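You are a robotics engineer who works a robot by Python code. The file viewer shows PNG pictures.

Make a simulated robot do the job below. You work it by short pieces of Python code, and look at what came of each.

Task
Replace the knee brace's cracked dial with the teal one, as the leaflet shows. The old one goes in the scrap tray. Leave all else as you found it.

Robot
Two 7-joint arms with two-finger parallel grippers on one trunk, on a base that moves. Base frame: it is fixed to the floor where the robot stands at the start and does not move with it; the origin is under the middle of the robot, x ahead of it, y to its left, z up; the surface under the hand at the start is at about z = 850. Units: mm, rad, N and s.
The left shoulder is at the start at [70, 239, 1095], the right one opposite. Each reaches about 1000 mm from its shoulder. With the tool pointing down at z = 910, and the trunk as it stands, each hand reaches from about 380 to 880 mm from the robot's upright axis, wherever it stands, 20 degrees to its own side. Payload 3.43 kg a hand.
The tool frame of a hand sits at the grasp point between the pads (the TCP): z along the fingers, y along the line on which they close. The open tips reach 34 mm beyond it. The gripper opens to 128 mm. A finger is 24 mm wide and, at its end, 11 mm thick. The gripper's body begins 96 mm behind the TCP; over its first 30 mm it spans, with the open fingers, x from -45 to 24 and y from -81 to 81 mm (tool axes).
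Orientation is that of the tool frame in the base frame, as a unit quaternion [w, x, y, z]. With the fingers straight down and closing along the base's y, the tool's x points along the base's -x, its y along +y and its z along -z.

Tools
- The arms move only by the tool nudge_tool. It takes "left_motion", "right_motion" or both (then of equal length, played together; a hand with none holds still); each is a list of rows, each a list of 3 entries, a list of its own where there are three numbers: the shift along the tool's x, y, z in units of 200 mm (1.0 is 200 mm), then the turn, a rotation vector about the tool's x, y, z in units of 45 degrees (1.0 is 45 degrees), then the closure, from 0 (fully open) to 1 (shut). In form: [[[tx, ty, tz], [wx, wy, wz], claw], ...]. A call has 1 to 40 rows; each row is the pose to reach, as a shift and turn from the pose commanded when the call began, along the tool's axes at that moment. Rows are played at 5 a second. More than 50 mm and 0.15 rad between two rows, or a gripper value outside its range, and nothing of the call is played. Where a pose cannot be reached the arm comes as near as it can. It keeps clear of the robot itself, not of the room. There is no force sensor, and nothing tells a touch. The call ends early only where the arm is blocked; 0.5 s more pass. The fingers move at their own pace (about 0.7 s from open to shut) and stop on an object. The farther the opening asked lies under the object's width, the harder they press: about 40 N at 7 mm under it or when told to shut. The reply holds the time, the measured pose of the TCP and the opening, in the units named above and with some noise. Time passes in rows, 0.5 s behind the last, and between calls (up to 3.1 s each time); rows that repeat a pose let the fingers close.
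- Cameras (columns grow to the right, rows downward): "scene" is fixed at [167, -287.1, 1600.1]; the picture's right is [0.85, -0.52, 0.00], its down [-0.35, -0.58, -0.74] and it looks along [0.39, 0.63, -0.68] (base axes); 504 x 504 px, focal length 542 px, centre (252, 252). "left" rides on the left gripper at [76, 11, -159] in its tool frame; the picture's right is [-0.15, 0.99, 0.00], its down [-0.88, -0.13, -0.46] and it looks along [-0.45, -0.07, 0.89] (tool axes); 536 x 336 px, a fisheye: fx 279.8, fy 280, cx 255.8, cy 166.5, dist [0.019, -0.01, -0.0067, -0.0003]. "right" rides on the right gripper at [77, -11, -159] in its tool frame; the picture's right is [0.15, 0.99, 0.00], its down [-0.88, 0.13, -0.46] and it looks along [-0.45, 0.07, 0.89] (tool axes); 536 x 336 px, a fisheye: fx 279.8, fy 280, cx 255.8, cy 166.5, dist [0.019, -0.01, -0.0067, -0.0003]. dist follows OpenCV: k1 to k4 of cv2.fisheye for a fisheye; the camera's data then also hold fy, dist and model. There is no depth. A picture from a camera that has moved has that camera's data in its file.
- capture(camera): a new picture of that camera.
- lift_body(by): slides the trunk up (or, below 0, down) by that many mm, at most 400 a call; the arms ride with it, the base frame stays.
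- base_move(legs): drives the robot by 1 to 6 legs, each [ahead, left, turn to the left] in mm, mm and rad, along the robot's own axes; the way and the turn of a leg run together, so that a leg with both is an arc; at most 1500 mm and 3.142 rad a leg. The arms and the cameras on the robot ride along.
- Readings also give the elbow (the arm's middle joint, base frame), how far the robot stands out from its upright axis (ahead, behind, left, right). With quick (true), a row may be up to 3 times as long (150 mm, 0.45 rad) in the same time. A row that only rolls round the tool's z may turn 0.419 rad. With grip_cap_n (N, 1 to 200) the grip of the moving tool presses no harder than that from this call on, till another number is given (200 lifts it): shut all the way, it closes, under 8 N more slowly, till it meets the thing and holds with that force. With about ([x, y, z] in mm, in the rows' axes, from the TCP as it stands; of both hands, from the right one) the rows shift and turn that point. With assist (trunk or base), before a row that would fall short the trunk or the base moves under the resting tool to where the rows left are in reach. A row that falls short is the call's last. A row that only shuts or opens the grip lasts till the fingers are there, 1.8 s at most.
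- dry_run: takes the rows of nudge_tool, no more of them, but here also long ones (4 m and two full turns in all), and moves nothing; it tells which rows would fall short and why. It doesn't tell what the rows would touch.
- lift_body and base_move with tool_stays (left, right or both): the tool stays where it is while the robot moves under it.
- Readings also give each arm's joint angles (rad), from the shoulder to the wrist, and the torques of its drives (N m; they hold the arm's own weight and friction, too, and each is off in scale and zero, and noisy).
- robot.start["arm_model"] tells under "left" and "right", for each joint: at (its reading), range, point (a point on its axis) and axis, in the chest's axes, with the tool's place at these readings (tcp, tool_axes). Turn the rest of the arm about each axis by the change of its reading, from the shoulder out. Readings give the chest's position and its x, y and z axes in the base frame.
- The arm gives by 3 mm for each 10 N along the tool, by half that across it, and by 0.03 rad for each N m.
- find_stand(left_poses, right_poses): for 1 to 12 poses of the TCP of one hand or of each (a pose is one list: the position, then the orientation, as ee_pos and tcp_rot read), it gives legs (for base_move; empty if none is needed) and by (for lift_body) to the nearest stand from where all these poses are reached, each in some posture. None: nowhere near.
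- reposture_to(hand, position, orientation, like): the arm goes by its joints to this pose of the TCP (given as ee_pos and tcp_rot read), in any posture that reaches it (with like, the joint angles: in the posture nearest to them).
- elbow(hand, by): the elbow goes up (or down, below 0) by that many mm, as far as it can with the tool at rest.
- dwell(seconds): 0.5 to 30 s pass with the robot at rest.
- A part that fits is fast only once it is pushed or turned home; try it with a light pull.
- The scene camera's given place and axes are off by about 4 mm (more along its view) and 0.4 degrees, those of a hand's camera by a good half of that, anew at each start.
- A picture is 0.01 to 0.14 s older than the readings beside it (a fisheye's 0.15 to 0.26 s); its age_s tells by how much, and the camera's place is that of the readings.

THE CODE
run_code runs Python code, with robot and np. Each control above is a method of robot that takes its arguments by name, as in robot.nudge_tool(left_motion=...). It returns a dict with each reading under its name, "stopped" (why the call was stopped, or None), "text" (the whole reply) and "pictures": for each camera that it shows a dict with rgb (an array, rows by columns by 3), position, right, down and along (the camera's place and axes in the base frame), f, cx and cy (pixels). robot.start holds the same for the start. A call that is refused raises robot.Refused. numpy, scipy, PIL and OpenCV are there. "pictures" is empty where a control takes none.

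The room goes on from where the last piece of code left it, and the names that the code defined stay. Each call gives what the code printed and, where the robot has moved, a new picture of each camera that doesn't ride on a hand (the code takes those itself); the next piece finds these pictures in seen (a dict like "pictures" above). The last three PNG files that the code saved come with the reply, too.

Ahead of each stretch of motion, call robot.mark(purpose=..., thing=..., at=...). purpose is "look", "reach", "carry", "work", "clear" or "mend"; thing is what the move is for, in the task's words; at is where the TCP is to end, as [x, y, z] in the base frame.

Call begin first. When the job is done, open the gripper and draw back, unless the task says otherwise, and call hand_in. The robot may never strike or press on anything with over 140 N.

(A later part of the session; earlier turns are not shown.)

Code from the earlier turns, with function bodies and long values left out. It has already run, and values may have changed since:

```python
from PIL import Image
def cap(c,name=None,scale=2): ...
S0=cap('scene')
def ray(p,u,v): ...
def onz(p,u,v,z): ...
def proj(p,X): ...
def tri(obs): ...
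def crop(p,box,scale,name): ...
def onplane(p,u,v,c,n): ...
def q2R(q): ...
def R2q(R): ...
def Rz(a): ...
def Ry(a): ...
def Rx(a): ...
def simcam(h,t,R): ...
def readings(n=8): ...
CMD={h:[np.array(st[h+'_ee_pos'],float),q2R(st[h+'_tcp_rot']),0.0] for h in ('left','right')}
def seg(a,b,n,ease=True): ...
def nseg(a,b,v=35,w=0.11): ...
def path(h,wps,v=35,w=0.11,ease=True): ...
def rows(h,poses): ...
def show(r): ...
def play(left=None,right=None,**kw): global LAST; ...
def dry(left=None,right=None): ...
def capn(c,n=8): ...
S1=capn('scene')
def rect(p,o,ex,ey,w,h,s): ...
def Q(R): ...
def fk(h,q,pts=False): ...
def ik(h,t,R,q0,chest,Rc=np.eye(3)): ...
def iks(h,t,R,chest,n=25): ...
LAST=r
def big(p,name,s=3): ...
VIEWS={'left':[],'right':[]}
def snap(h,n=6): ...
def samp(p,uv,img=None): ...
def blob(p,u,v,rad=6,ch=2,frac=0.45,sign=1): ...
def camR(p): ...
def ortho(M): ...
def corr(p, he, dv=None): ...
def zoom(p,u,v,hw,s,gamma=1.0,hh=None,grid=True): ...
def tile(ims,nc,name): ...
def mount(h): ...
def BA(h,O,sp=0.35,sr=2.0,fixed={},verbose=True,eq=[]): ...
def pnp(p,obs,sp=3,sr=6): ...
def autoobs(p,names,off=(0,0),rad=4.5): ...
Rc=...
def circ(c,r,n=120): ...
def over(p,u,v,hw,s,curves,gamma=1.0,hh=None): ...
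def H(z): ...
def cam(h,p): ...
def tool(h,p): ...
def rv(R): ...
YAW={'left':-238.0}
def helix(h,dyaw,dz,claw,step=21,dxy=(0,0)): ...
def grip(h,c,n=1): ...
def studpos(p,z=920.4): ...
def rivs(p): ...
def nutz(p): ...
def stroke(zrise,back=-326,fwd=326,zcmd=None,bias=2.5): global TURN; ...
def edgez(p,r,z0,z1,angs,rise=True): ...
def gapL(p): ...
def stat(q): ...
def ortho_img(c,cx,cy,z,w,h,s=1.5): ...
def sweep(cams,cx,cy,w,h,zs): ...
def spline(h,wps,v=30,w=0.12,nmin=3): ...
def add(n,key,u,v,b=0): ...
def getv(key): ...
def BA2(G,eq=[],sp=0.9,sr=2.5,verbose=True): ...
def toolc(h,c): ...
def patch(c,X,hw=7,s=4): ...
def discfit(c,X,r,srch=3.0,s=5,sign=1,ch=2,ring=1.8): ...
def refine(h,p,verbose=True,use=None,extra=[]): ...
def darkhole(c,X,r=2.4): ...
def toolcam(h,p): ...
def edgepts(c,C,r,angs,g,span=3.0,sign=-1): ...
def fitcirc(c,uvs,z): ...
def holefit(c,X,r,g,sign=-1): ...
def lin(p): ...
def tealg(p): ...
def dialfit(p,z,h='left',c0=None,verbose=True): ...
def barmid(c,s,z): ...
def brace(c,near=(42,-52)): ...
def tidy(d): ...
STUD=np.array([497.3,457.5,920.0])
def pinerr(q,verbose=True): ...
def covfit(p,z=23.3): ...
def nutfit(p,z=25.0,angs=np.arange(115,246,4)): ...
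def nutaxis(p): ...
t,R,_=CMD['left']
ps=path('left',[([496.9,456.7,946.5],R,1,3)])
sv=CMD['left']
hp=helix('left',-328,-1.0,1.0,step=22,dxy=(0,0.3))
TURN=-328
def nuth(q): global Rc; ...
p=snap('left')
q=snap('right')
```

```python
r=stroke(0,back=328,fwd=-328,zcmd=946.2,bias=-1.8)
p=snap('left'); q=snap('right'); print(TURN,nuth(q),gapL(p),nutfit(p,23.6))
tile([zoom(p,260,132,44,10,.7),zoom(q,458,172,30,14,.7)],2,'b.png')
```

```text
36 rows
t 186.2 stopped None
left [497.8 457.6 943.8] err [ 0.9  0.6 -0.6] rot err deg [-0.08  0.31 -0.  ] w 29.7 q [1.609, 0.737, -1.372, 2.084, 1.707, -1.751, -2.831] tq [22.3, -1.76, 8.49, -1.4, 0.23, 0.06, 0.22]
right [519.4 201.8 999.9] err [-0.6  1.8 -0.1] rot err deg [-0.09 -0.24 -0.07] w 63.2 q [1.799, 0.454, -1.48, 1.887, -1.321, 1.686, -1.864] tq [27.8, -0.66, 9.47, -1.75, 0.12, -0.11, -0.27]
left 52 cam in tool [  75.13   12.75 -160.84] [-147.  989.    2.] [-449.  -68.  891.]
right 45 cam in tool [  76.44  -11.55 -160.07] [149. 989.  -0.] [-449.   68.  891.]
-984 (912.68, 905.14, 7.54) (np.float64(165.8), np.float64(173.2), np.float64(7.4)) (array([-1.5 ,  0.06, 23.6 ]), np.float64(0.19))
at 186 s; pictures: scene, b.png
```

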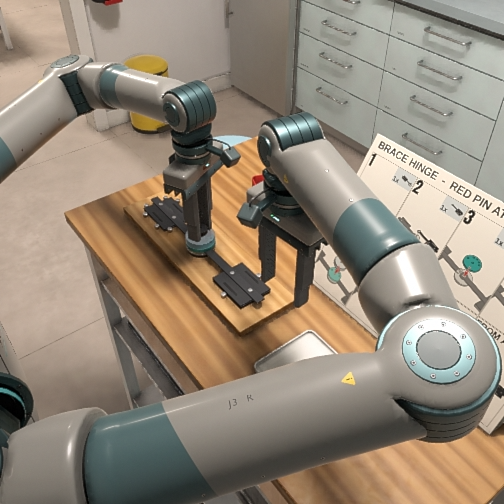

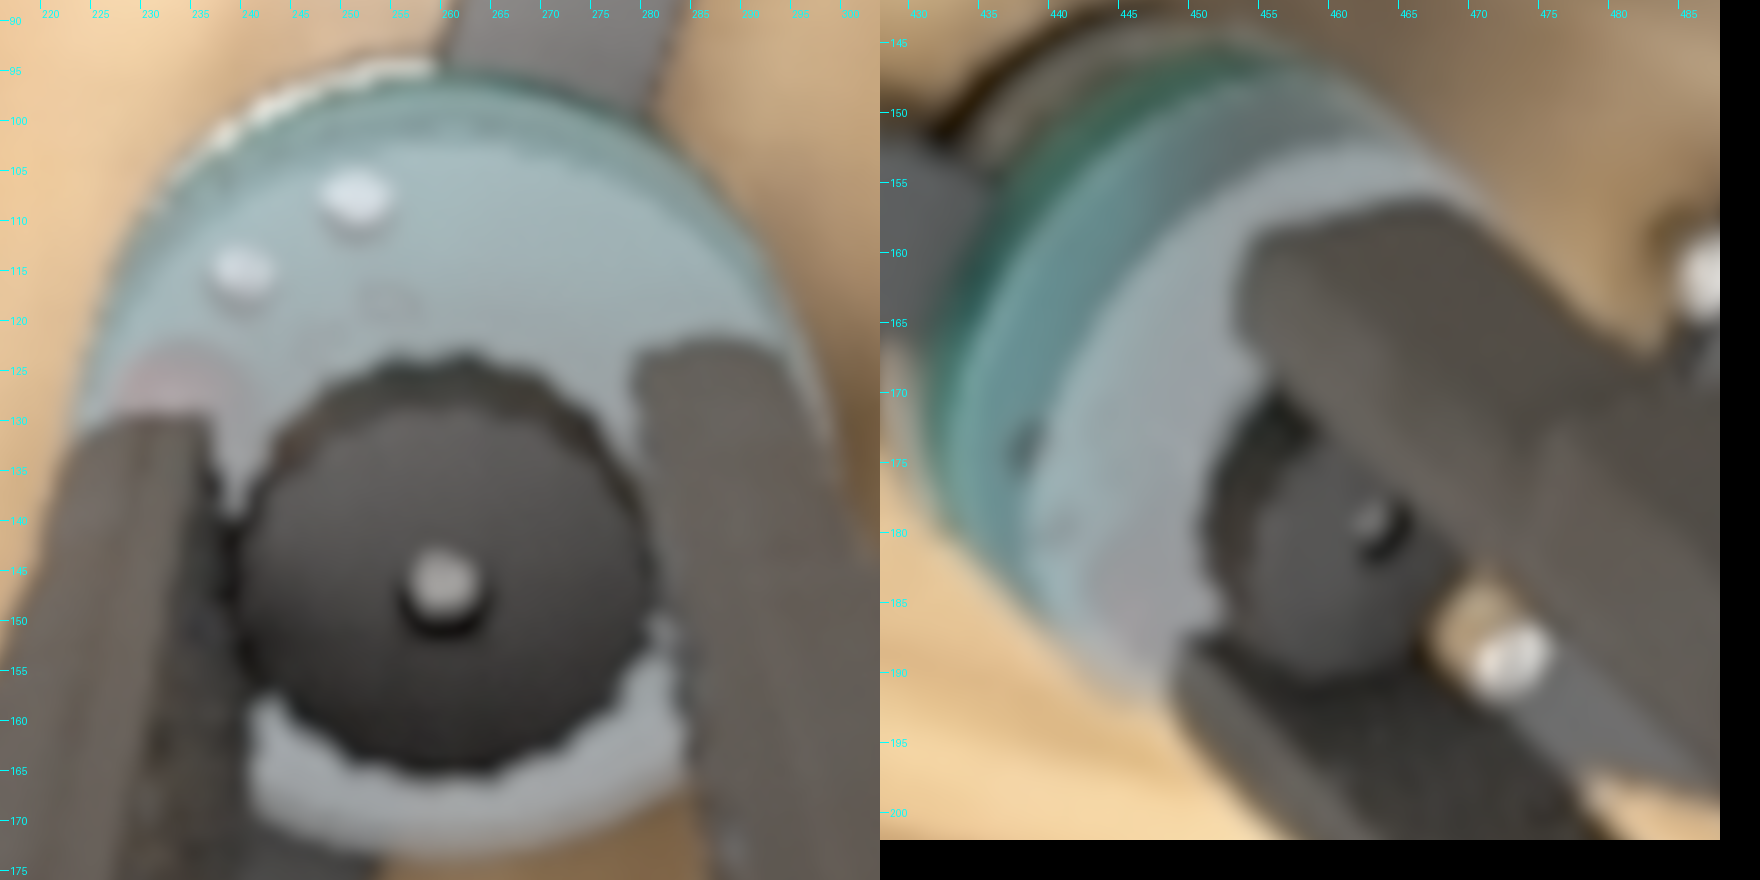

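```python
def tq7(): return LAST['left_joint torques'][6]
def yawerr(): return rv(q2R(LAST['left_tcp_rot'])@CMD['left'][1].T)[2]
def turn(d,dz=0):
    global TURN
    r=play(left=helix('left',d,dz,1.0,step=16),quick=True); TURN+=d
    print('>>',TURN,'tq7',tq7(),'yaw err',round(yawerr(),2),'j7',LAST['left_joint angles'][6]); return r
r=stroke(0,back=328,fwd=-236,zcmd=946.0,bias=-1.5); print('>>',TURN,tq7(),yawerr())
for d in (-46,-46):
    if tq7()<0.1 or yawerr()>0.6: break
    turn(d,-0.1)
p=snap('left'); q=snap('right'); print(TURN,nuth(q),gapL(p),nutfit(p,23.6))
tile([zoom(p,260,132,44,10,.7),zoom(q,458,172,30,14,.7)],2,'b.png')
```

```text
32 rows
t 193.8 stopped None
left [496.9 458.6 944.9] err [0.  1.6 0.4] rot err deg [-0.19 -0.17 -0.2 ] w 29.6 q [1.686, 0.744, -1.456, 2.082, 1.735, -1.695, -1.236] tq [21.36, -2.89, 8.49, 0.4, 0.85, 0.39, 0.24]
right [ 518.5  201.5 1000.6] err [-1.5  1.5  0.6] rot err deg [-0.09 -0.24 -0.07] w 63.2 q [1.808, 0.454, -1.475, 1.881, -1.312, 1.691, -1.866] tq [25.98, -1.45, 9.79, -1.44, -0.02, -0.18, 0.09]
>> -1220 0.24 -0.20362549127681004
t 195.1 stopped None
left [497.9 457.5 943.1] err [ 1.   0.5 -1.3] rot err deg [-0.13 -0.1   0.11] w 29.6 q [1.637, 0.74, -1.405, 2.087, 1.714, -1.726, -2.026] tq [20.7, -2.82, 8.0, -0.11, 0.99, 0.51, 0.3]
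right [ 518.4  201.5 1000.5] err [-1.6  1.5  0.5] rot err deg [-0.09 -0.24 -0.07] w 63.2 q [1.801, 0.454, -1.478, 1.887, -1.319, 1.686, -1.864] tq [25.62, 0.3, 9.14, -1.71, 0.05, -0.24, -0.15]
>> -1266 tq7 0.3 yaw err 0.11 j7 -2.026
t 196.5 stopped None
left [497.9 457.8 943. ] err [ 1.   0.8 -1.3] rot err deg [-0.1   0.06 -0.26] w 29.6 q [1.602, 0.737, -1.363, 2.084, 1.703, -1.756, -2.833] tq [21.08, -0.04, 7.84, -0.58, 0.54, -0.23, 0.26]
right [ 518.3  201.1 1000.6] err [-1.7  1.1  0.6] rot err deg [-0.09 -0.24 -0.07] w 63.2 q [1.799, 0.454, -1.48, 1.887, -1.321, 1.686, -1.864] tq [25.53, 0.45, 9.09, -2.26, 0.12, -0.11, -0.09]
>> -1312 tq7 0.26 yaw err -0.26 j7 -2.833
left 53 cam in tool [  76.12   11.66 -159.8 ] [-144.  990.   -0.] [-451.  -65.  890.]
right 46 cam in tool [  75.29  -11.35 -159.36] [149. 989.  -0.] [-449.   68.  891.]
-1312 (911.92, 905.6, 6.33) (np.float64(165.8), np.float64(173.8), np.float64(8.0)) (array([-1.49,  0.03, 23.6 ]), np.float64(0.18))
at 196 s; pictures: scene, b.png
```

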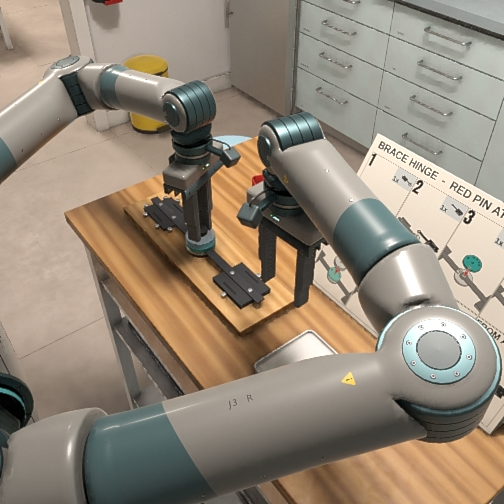

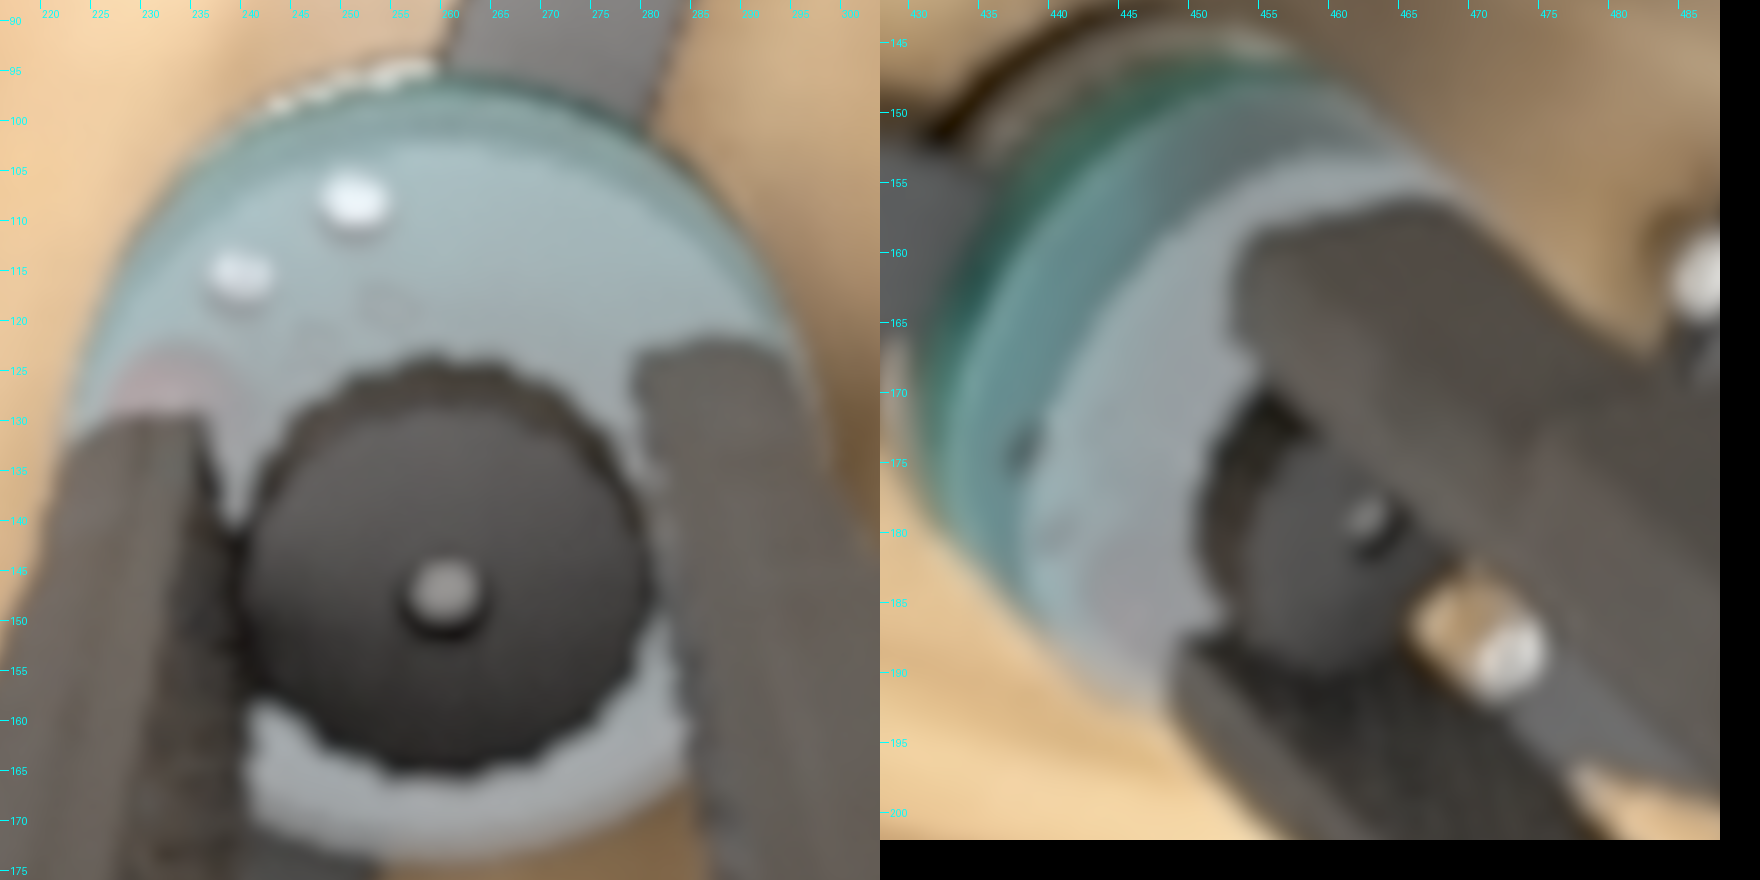

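```python
r=stroke(0,back=328,fwd=-60,zcmd=945.3,bias=-0.6); print('>>',TURN,tq7(),yawerr())
for d in (-40,)*6:
    if tq7()<0.12 or yawerr()>0.6: break
    turn(d,-0.1)
p=snap('left'); q=snap('right'); print(TURN,nuth(q),gapL(p),nutfit(p,23.6)); refine('right',q)
tile([zoom(p,260,132,44,10,.7),zoom(q,458,172,30,14,.7)],2,'b.png')
```

```text
24 rows
t 202.2 stopped None
left [497.3 458.9 943.5] err [ 0.4  1.9 -1.2] rot err deg [0.22 0.06 0.13] w 28.0 q [1.819, 0.745, -1.635, 2.082, 1.777, -1.574, 1.819] tq [22.29, -1.94, 8.41, -0.99, 0.23, 0.04, 0.33]
right [ 518.5  201.2 1000.5] err [-1.5  1.2  0.5] rot err deg [-0.09 -0.24 -0.07] w 63.2 q [1.805, 0.454, -1.477, 1.883, -1.316, 1.689, -1.866] tq [26.8, -0.96, 9.92, -2.19, 0.07, -0.13, -0.15]
>> -1372 0.33 0.12807325551814988
t 203.5 stopped None
left [497.8 458.7 943.3] err [ 0.9  1.7 -1.3] rot err deg [ 0.24  0.09 -0.06] w 28.0 q [1.78, 0.744, -1.59, 2.082, 1.761, -1.606, 1.126] tq [20.26, -3.81, 7.41, -0.9, 0.48, 0.31, 0.41]
right [ 518.4  201.5 1000.5] err [-1.6  1.5  0.5] rot err deg [-0.09 -0.24 -0.07] w 63.2 q [1.803, 0.454, -1.478, 1.885, -1.319, 1.688, -1.864] tq [25.13, -1.19, 9.62, -1.86, 0.07, -0.07, -0.03]
>> -1412 tq7 0.41 yaw err -0.06 j7 1.126
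t 204.8 stopped None
left [497.5 459.2 943.3] err [ 0.6  2.2 -1.2] rot err deg [ 0.21 -0.1   0.05] w 28.0 q [1.749, 0.745, -1.55, 2.084, 1.749, -1.632, 0.436] tq [22.12, -3.28, 10.04, -1.4, 0.48, 0.97, 0.16]
right [ 518.4  201.7 1000.6] err [-1.6  1.7  0.6] rot err deg [-0.09 -0.24 -0.07] w 63.2 q [1.803, 0.454, -1.478, 1.885, -1.319, 1.688, -1.864] tq [26.07, -0.79, 8.43, -2.29, 0.02, -0.04, -0.09]
>> -1452 tq7 0.16 yaw err 0.05 j7 0.436
t 206.1 stopped None
left [497.6 459.8 944. ] err [ 0.7  2.8 -0.4] rot err deg [0.09 0.4  1.19] w 28.0 q [1.728, 0.744, -1.515, 2.077, 1.752, -1.66, -0.244] tq [21.99, -3.09, 9.81, -1.5, -0.59, 1.05, -0.57]
right [ 518.1  201.8 1000.8] err [-1.9  1.8  0.8] rot err deg [-0.09 -0.24 -0.07] w 63.2 q [1.806, 0.454, -1.477, 1.881, -1.314, 1.691, -1.866] tq [26.57, -1.95, 9.74, -1.38, 0.0, -0.1, -0.12]
>> -1492 tq7 -0.57 yaw err 1.19 j7 -0.244
left 54 cam in tool [  73.79   10.53 -160.18] [-146.  989.   -1.] [-450.  -65.  890.]
right 47 cam in tool [  75.19  -11.37 -159.36] [149. 989.   0.] [-449.   68.  891.]
-1492 (911.21, 905.63, 5.57) (np.float64(166.3), np.float64(174.0), np.float64(7.7)) (array([-2.01, -0.04, 23.6 ]), np.float64(0.21))
refine right tcp [ 519.54  202.36 1000.62] cmd [ 520.  200. 1000.] rot [-0.22 -0.2   0.19] dx [ 0.38  0.36 -0.35 -1.79 -0.4   1.8 ] {'pA': [-0.0, -0.5], 'pB': [0.1, -0.5], 'p1': [-0.3, -0.4], 'p2': [-0.4, -0.5], 'p3': [-0.2, -0.3], 'p4': [0.0, -0.2], 'p6': [-0.2, 0.3], 'p8': [-0.1, 0.0], 'r1C': [-0.1, -0.0], 'r2C': [0.1, 0.4]}
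at 206 s; pictures: scene, b.png
```

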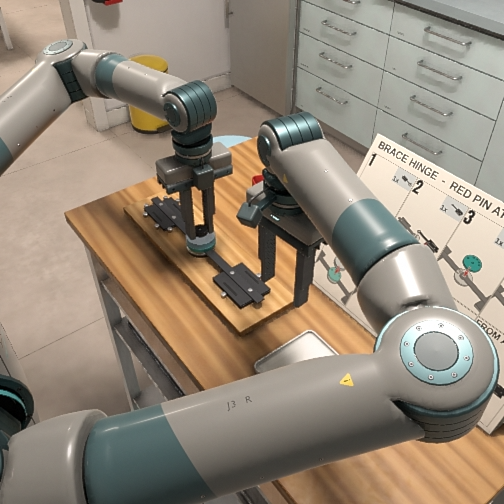

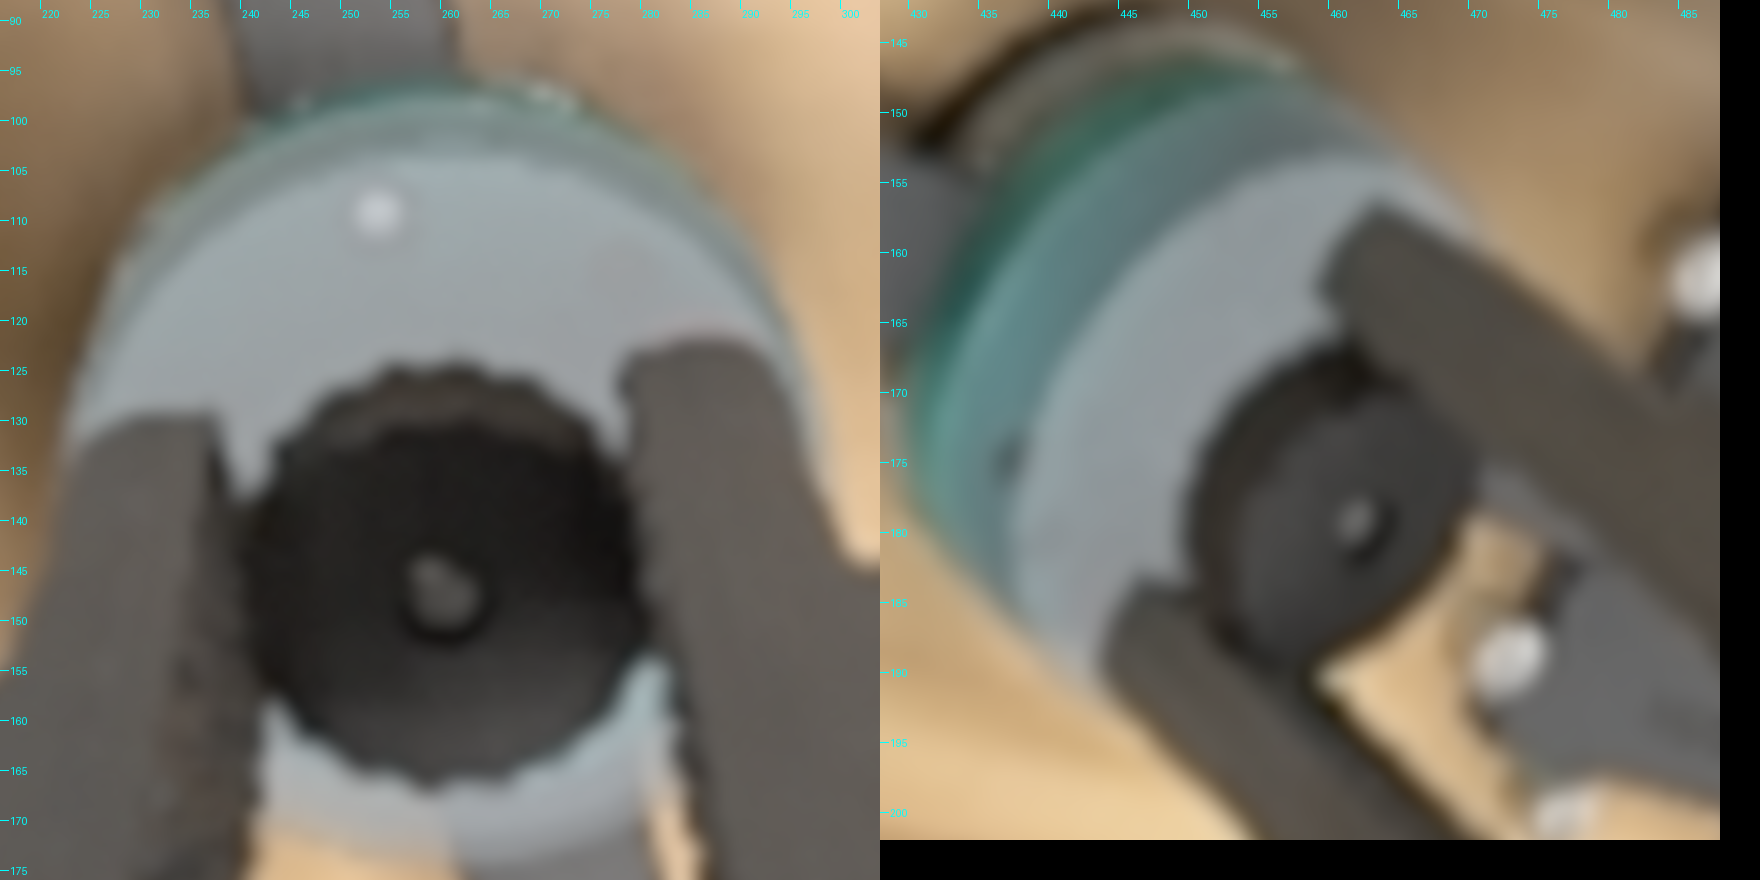

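```python
def ridge(p):
    ct=toolcam('left',p); C,_=nutfit(p,23.6); an=np.arange(120,241,1.5); uv=edgepts(ct,C,14.4,an,p['f32'].mean(2),span=1.6,sign=1)
    rr=np.array([np.hypot(*(onz(ct,u,v,23.6)-C)[:2]) for u,v in uv]); rr-=np.polyval(np.polyfit(an,rr,2),an)
    best=max(range(12,28),key=lambda n:abs((rr*np.exp(1j*n*np.radians(an-180))).sum()))
    return best,{n:round(np.degrees(np.angle((rr*np.exp(1j*n*np.radians(an-180))).sum()))/n,1) for n in (best,)}
p0=p; print(ridge(p0))
turn(-7)
p=snap('left'); q=snap('right'); print(ridge(p),nuth(q)); refine('right',q)
tile([zoom(p0,260,140,36,12,.7),zoom(p,260,140,36,12,.7)],2,'b.png')
```

```text
(18, {18: np.float64(-7.0)})
t 207.0 stopped None
left [495.9 458.7 943.6] err [-1.   1.7 -0.8] rot err deg [-0.04  0.57  1.46] w 28.1 q [1.719, 0.745, -1.503, 2.077, 1.754, -1.665, -0.365] tq [22.71, -2.94, 9.69, -1.08, -0.7, 0.73, -0.57]
right [ 518.1  201.5 1000.7] err [-1.9  1.5  0.7] rot err deg [-0.09 -0.24 -0.07] w 63.2 q [1.806, 0.454, -1.477, 1.881, -1.314, 1.691, -1.866] tq [25.92, -0.64, 9.72, -1.17, 0.08, 0.0, -0.12]
>> -1499 tq7 -0.57 yaw err 1.46 j7 -0.365
left 55 cam in tool [  74.96   11.66 -161.18] [-148.  989.   -0.] [-450.  -67.  891.]
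right 48 cam in tool [  75.29  -11.35 -159.36] [149. 989.  -0.] [-449.   68.  891.]
(18, {18: np.float64(-8.5)}) (911.17, 904.85, 6.31)
refine right tcp [ 519.65  201.93 1000.61] cmd [ 520.  200. 1000.] rot [-0.19 -0.21  0.2 ] dx [ 0.55  0.18 -0.28 -1.47 -0.35  1.97] {'pA': [0.2, -0.5], 'pB': [0.3, -0.6], 'p1': [-0.2, -0.4], 'p2': [-0.3, -0.5], 'p3': [-0.1, -0.3], 'p4': [0.0, -0.2], 'p6': [-0.2, 0.2], 'p8': [-0.0, -0.0], 'r1C': [-0.1, -0.1], 'r2C': [0.0, 0.7]}
at 207 s; pictures: scene, b.png
```

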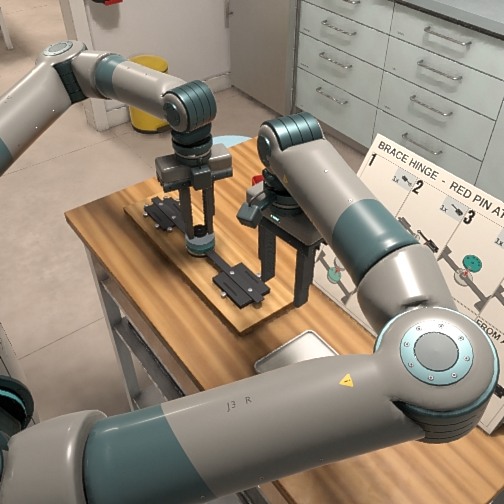

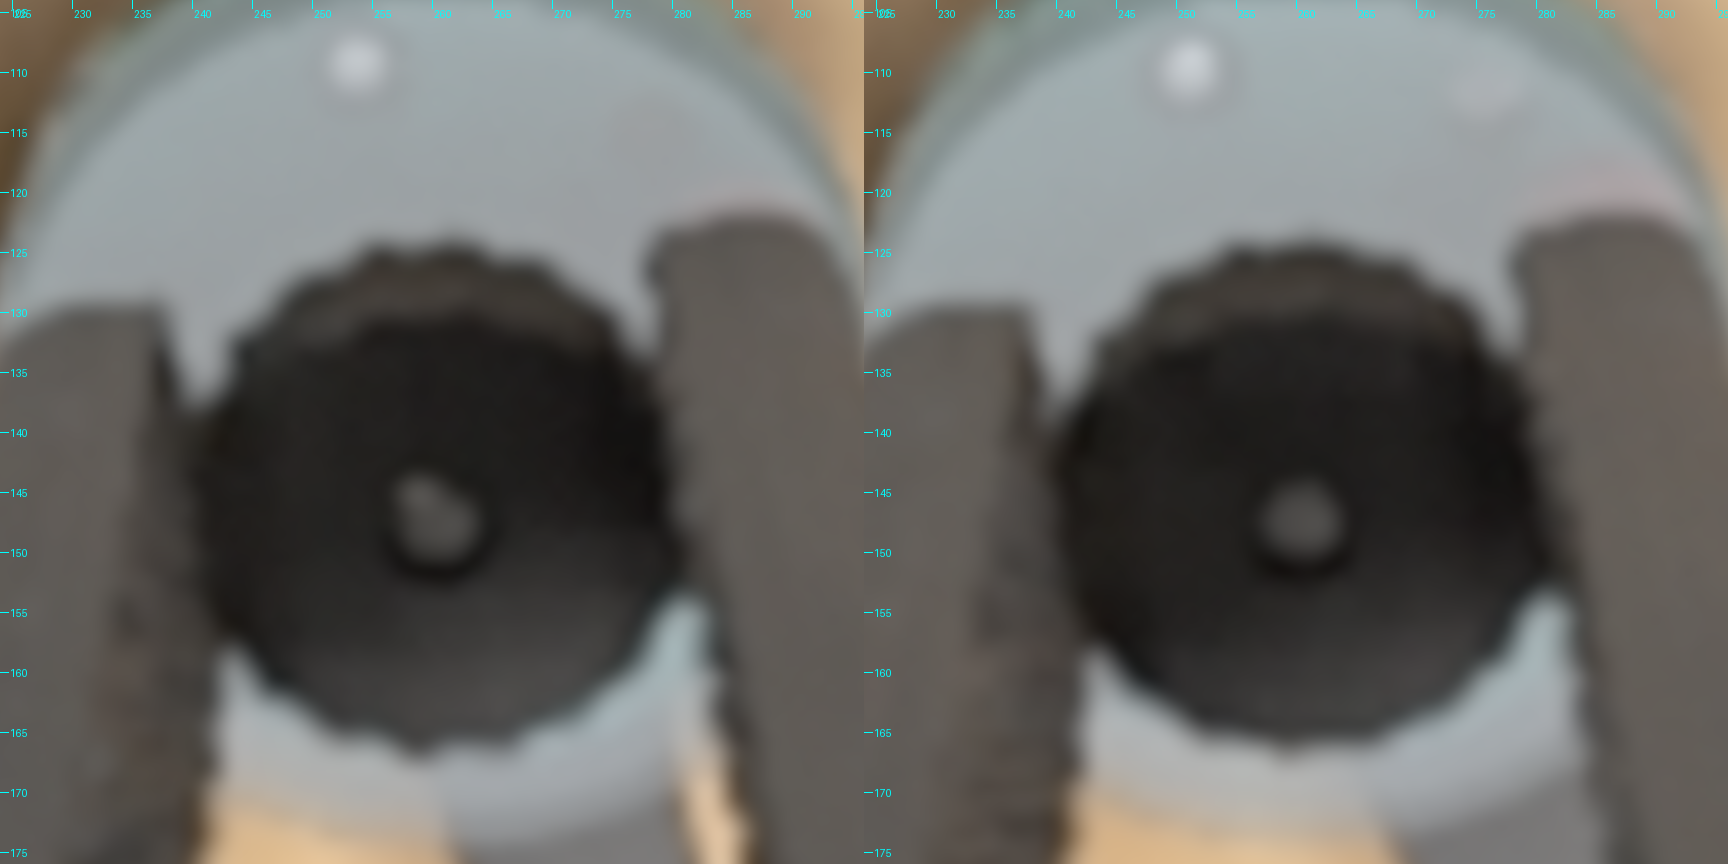

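```python
t,R,_=CMD['left']; print(YAW)
robot.mark(purpose='clear',thing='nut',at=[490,490,1060])
R2_=Rz(1.3)@R; YAW['left']+=1.3
r=play(left=[[t+[0,0,0.5],R2_,0.62],[t+[0,0,1],R2_,0.6]])
pl=spline('left',[(t+[0,0,30],YAW['left'],0.5),([495,470,1020],YAW['left'],0.1),([490,490,1060],YAW['left'],0.0)],v=24)
pr=spline('right',[([505,150,1050],10.4,0.0)],v=14)
r=play(left=pl,right=pr)
```

```text
{'left': np.float64(-99.0), 'right': np.float64(10.4)}
t 207.7 stopped None
left [499.4 457.8 945.4] err [2.5 0.8 0. ] rot err deg [-0.23  0.26 -0.  ] w 51.0 q [1.717, 0.745, -1.501, 2.077, 1.749, -1.662, -0.365] tq [21.99, -1.28, 8.97, -0.79, 0.27, 0.12, 0.28]
right [ 518.4  201.2 1000.5] err [-1.6  1.2  0.5] rot err deg [-0.09 -0.24 -0.07] w 63.2 q [1.806, 0.454, -1.477, 1.881, -1.314, 1.691, -1.866] tq [26.26, -0.18, 9.62, -1.19, 0.12, -0.12, -0.13]
t 209.7 stopped None
left [ 491.2  489.2 1060.6] err [ 1.2 -0.8  0.6] rot err deg [-0.24  0.1  -0.17] w 127.3 q [1.913, 0.787, -1.445, 1.995, 1.948, -1.794, -0.447] tq [21.79, -4.65, 7.76, -2.59, 0.39, 0.15, 0.35]
right [ 503.6  153.6 1050.4] err [-1.4  3.6  0.4] rot err deg [ 0.02 -0.23 -0.07] w 128.0 q [1.876, 0.56, -1.433, 1.923, -1.227, 1.752, -1.906] tq [24.1, -2.58, 9.25, -2.85, 0.12, -0.01, -0.08]
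at 210 s; pictures: scene
```

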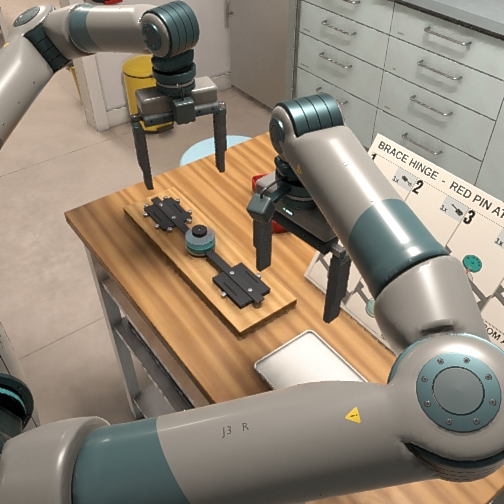

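```python
p=snap('left'); q=snap('right'); S9=capn('scene',4); c=refine('left',p); cr=refine('right',q); print(nuth(q),nuth(VIEWS['right'][0]))
big(p,'a.png',3)
uv=proj(c,np.r_[STUD[:2],905]); uq=proj(cr,np.r_[STUD[:2],900])
tile([zoom(p,uv[0],uv[1],32,14),zoom(cr,uq[0],uq[1],26,17),zoom(S9,201,240,24,18),zoom(S1,201,240,24,18)],2,'b.png')
tile([Image.fromarray(S9['rgb']).resize((900,900),Image.BICUBIC),Image.fromarray(S0['rgb']).resize((900,900),Image.BICUBIC)],2,'c.png')
```

```text
left 56 cam in tool [  75.88   12.57 -157.74] [-148.  989.   -1.] [-450.  -67.  891.]
right 49 cam in tool [  74.5   -11.88 -159.29] [147. 989.   0.] [-451.   67.  890.]
scene pos sd [0. 0. 0.] img sd 0.6141834881048874
refine left tcp [ 491.98  488.73 1059.5 ] cmd [ 490.  490. 1060.] rot [-0.25  0.09 -0.1 ] dx [-0.47 -0.04  0.24  0.28  0.46  3.38] {'pA': [-0.4, 0.3], 'pB': [-0.7, 0.5], 'p1': [-0.3, -0.1], 'p2': [-0.4, -0.1], 'p3': [-0.2, -0.2], 'p7': [-0.7, -0.1], 'p8': [-0.2, -0.3], 'r1C': [-0.1, -0.1], 'r2C': [0.4, 0.0], 'r3C': [0.1, 0.1]}
refine right tcp [ 505.1   153.81 1050.49] cmd [ 505.  150. 1050.] rot [-0.07 -0.28  0.19] dx [-0.71  0.46 -0.18 -1.53  0.05  3.66] {'pA': [0.1, -0.8], 'p1': [0.1, -0.5], 'p2': [-0.3, -0.6], 'p3': [-0.1, -0.5], 'p4': [0.1, -0.3], 'p5': [-0.4, -0.1], 'p8': [0.3, -0.2], 'r1C': [-0.1, -0.1], 'r2C': [0.3, 0.4], 'r3C': [-0.1, 0.1]}
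(911.05, 904.69, 6.36) (911.21, 905.88, 5.33)
at 210 s; pictures: a.png, b.png, c.png
```

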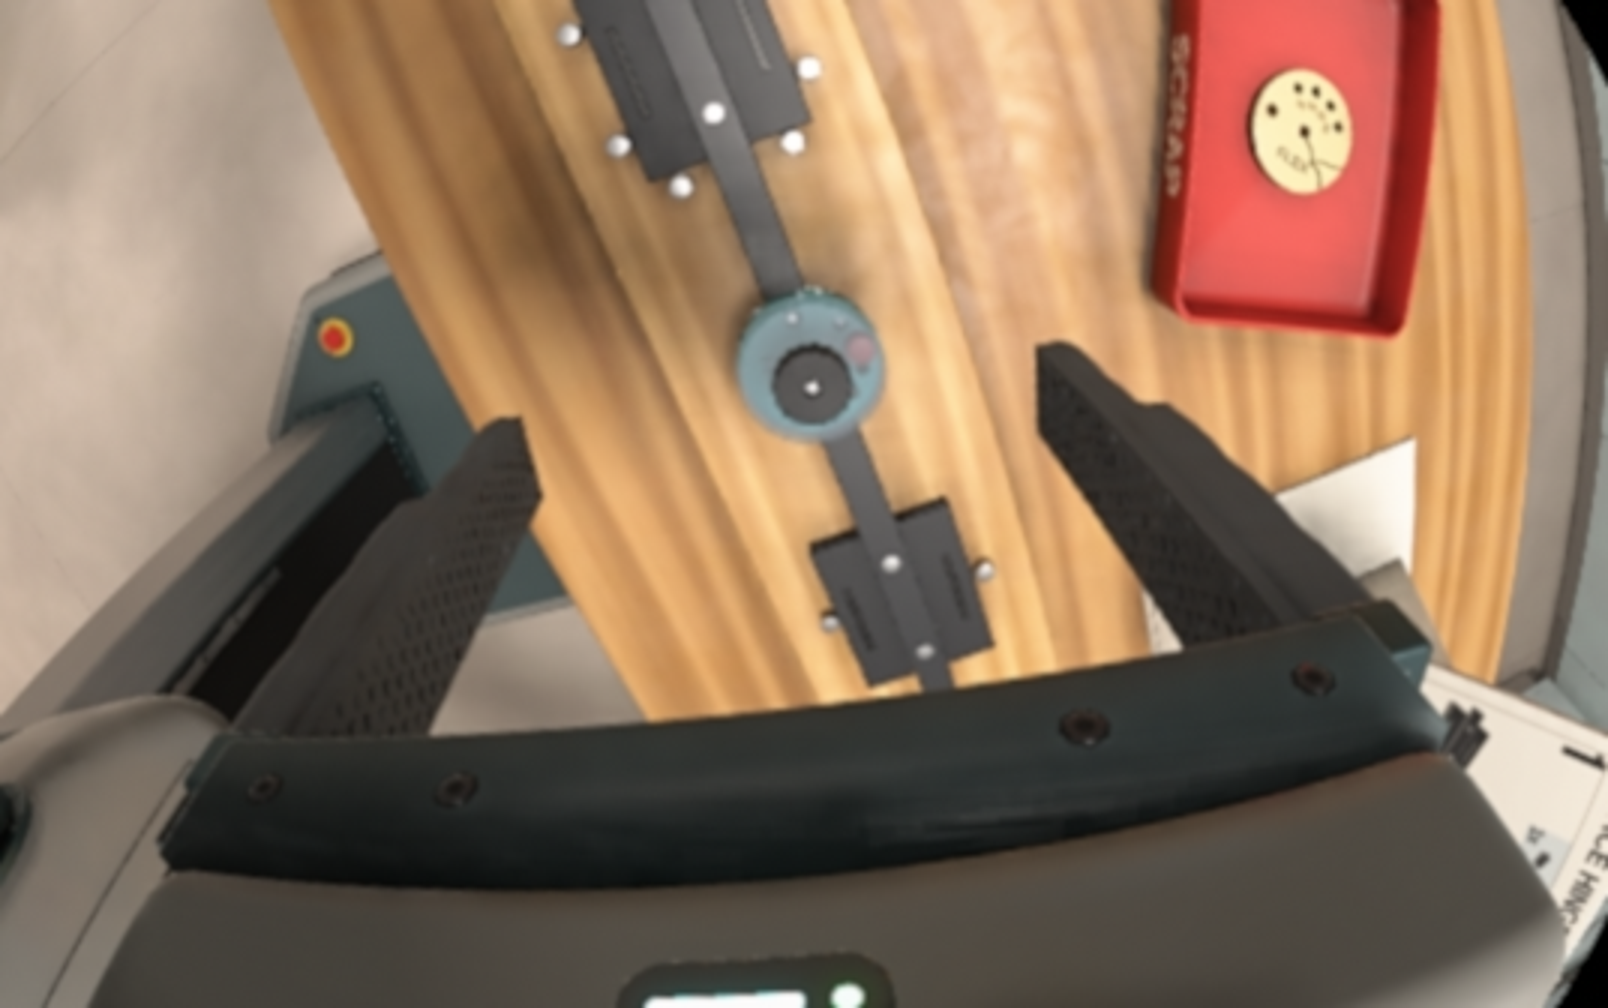

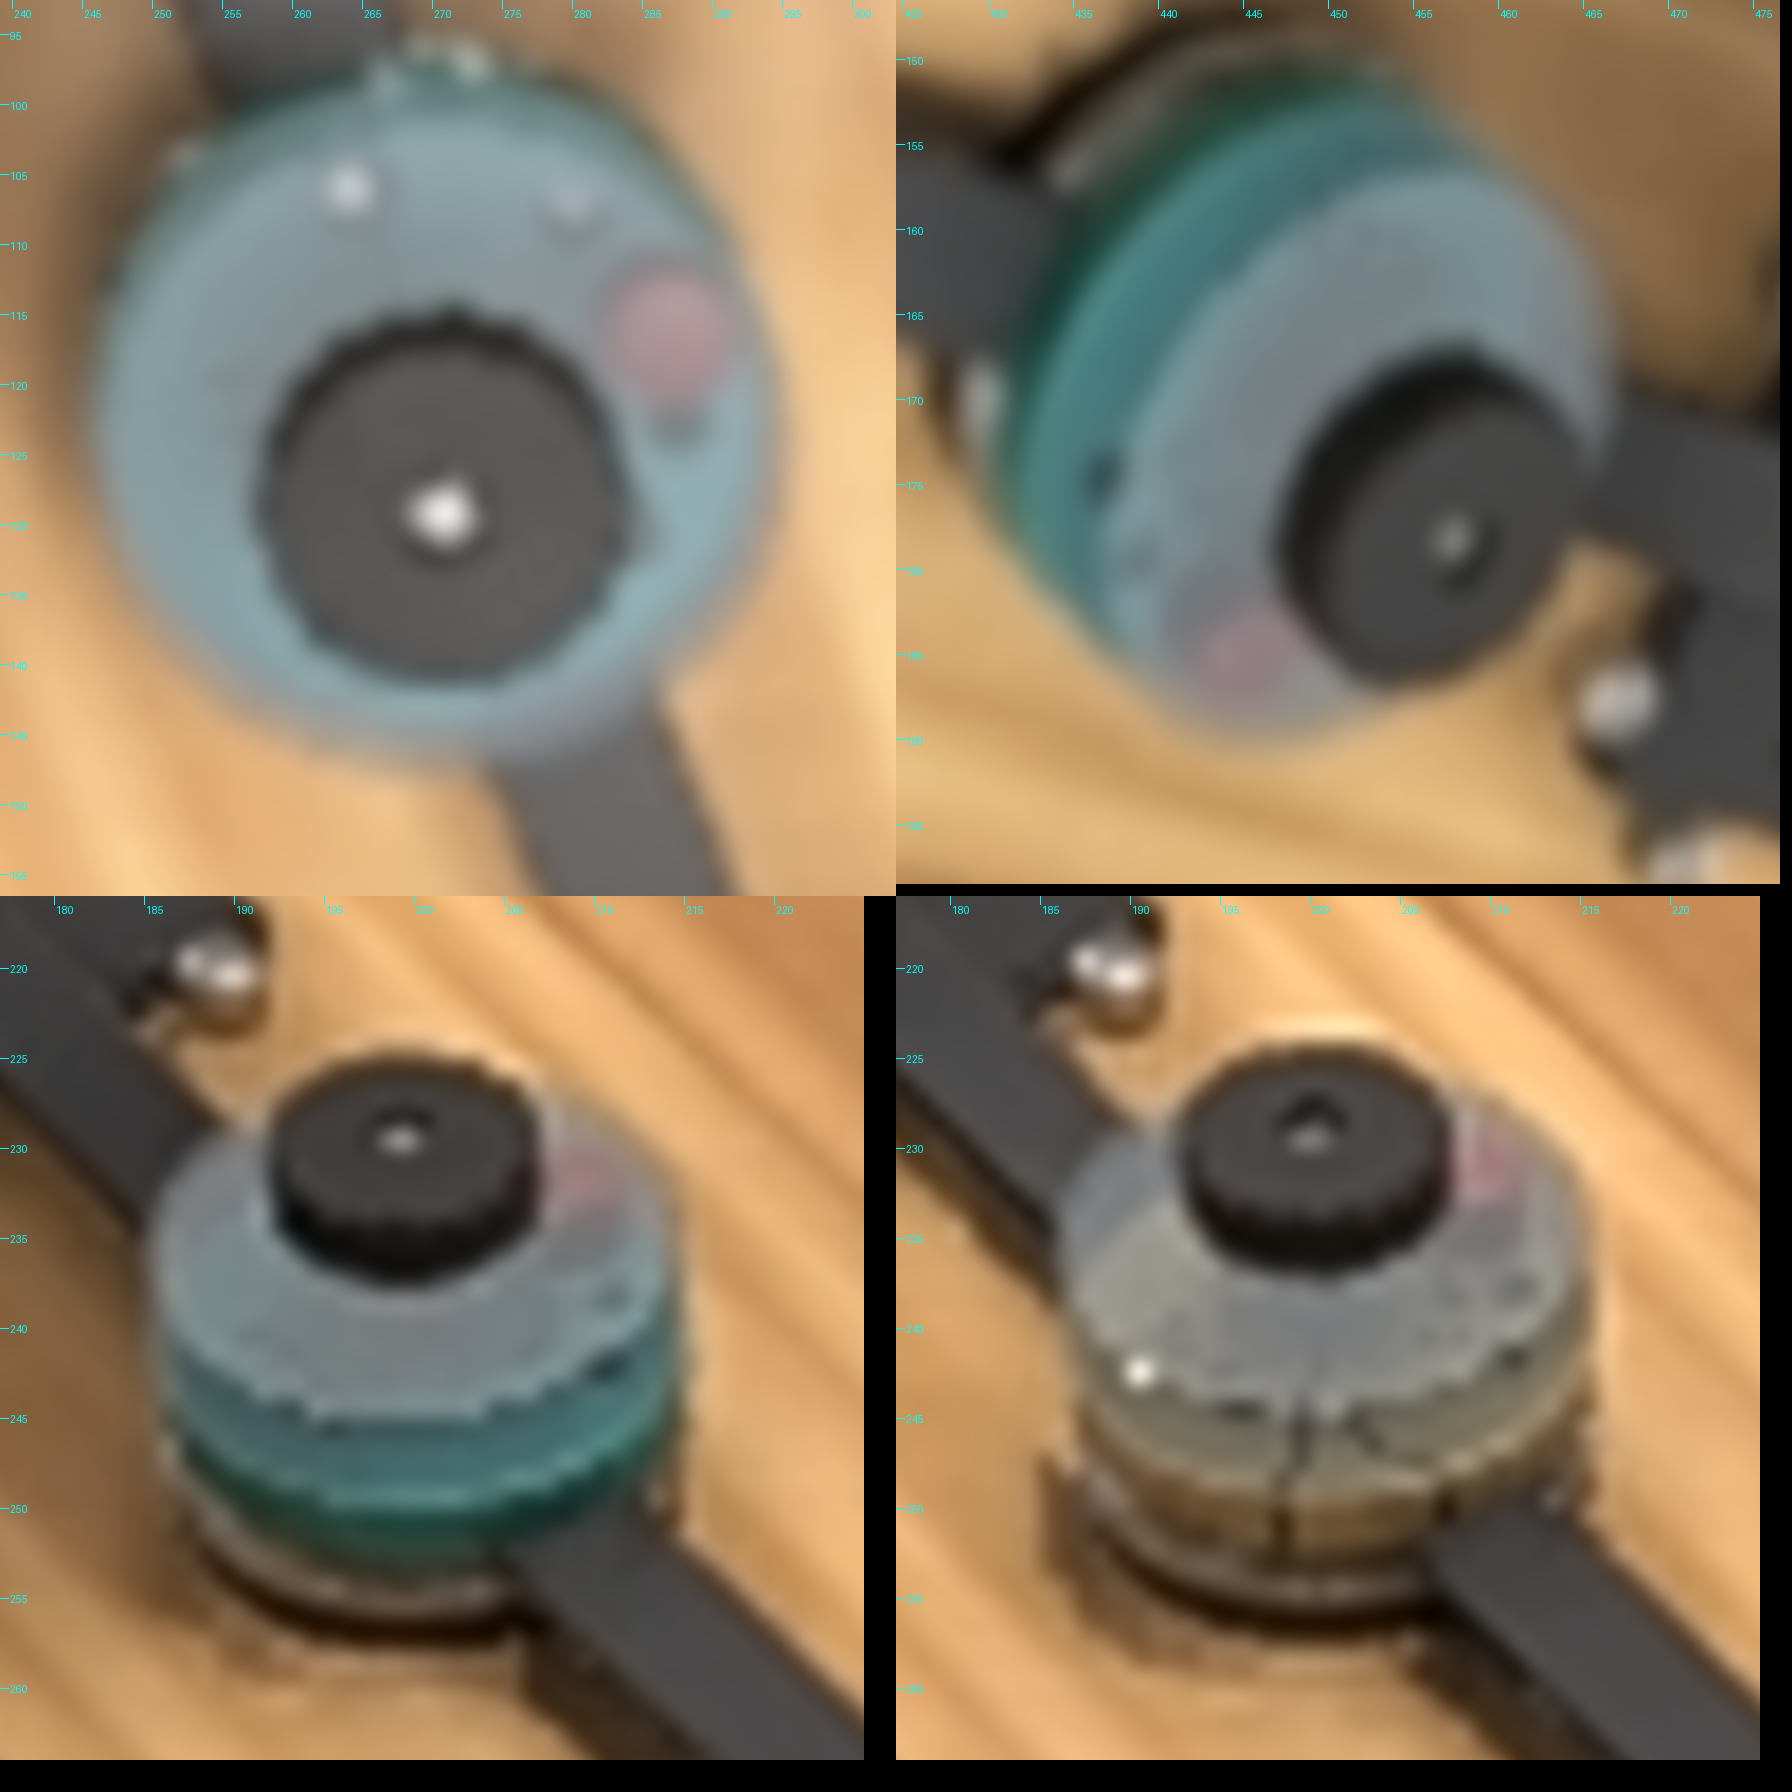

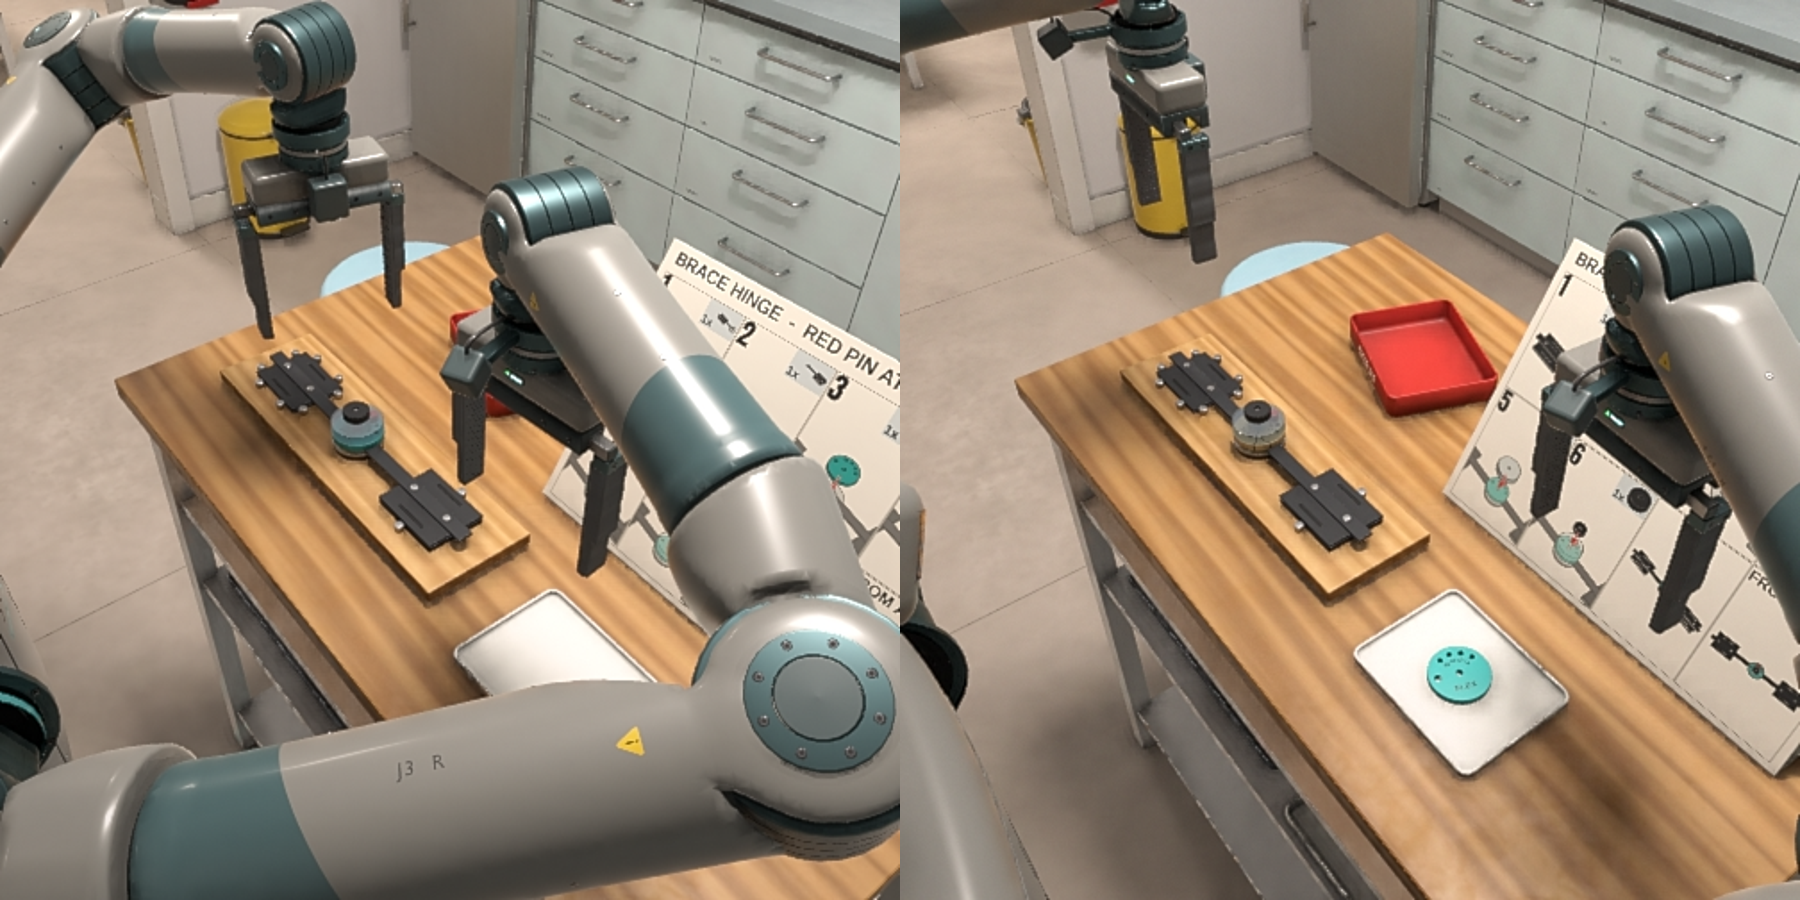

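Request:
hand_in()

```text
Handed in.
```

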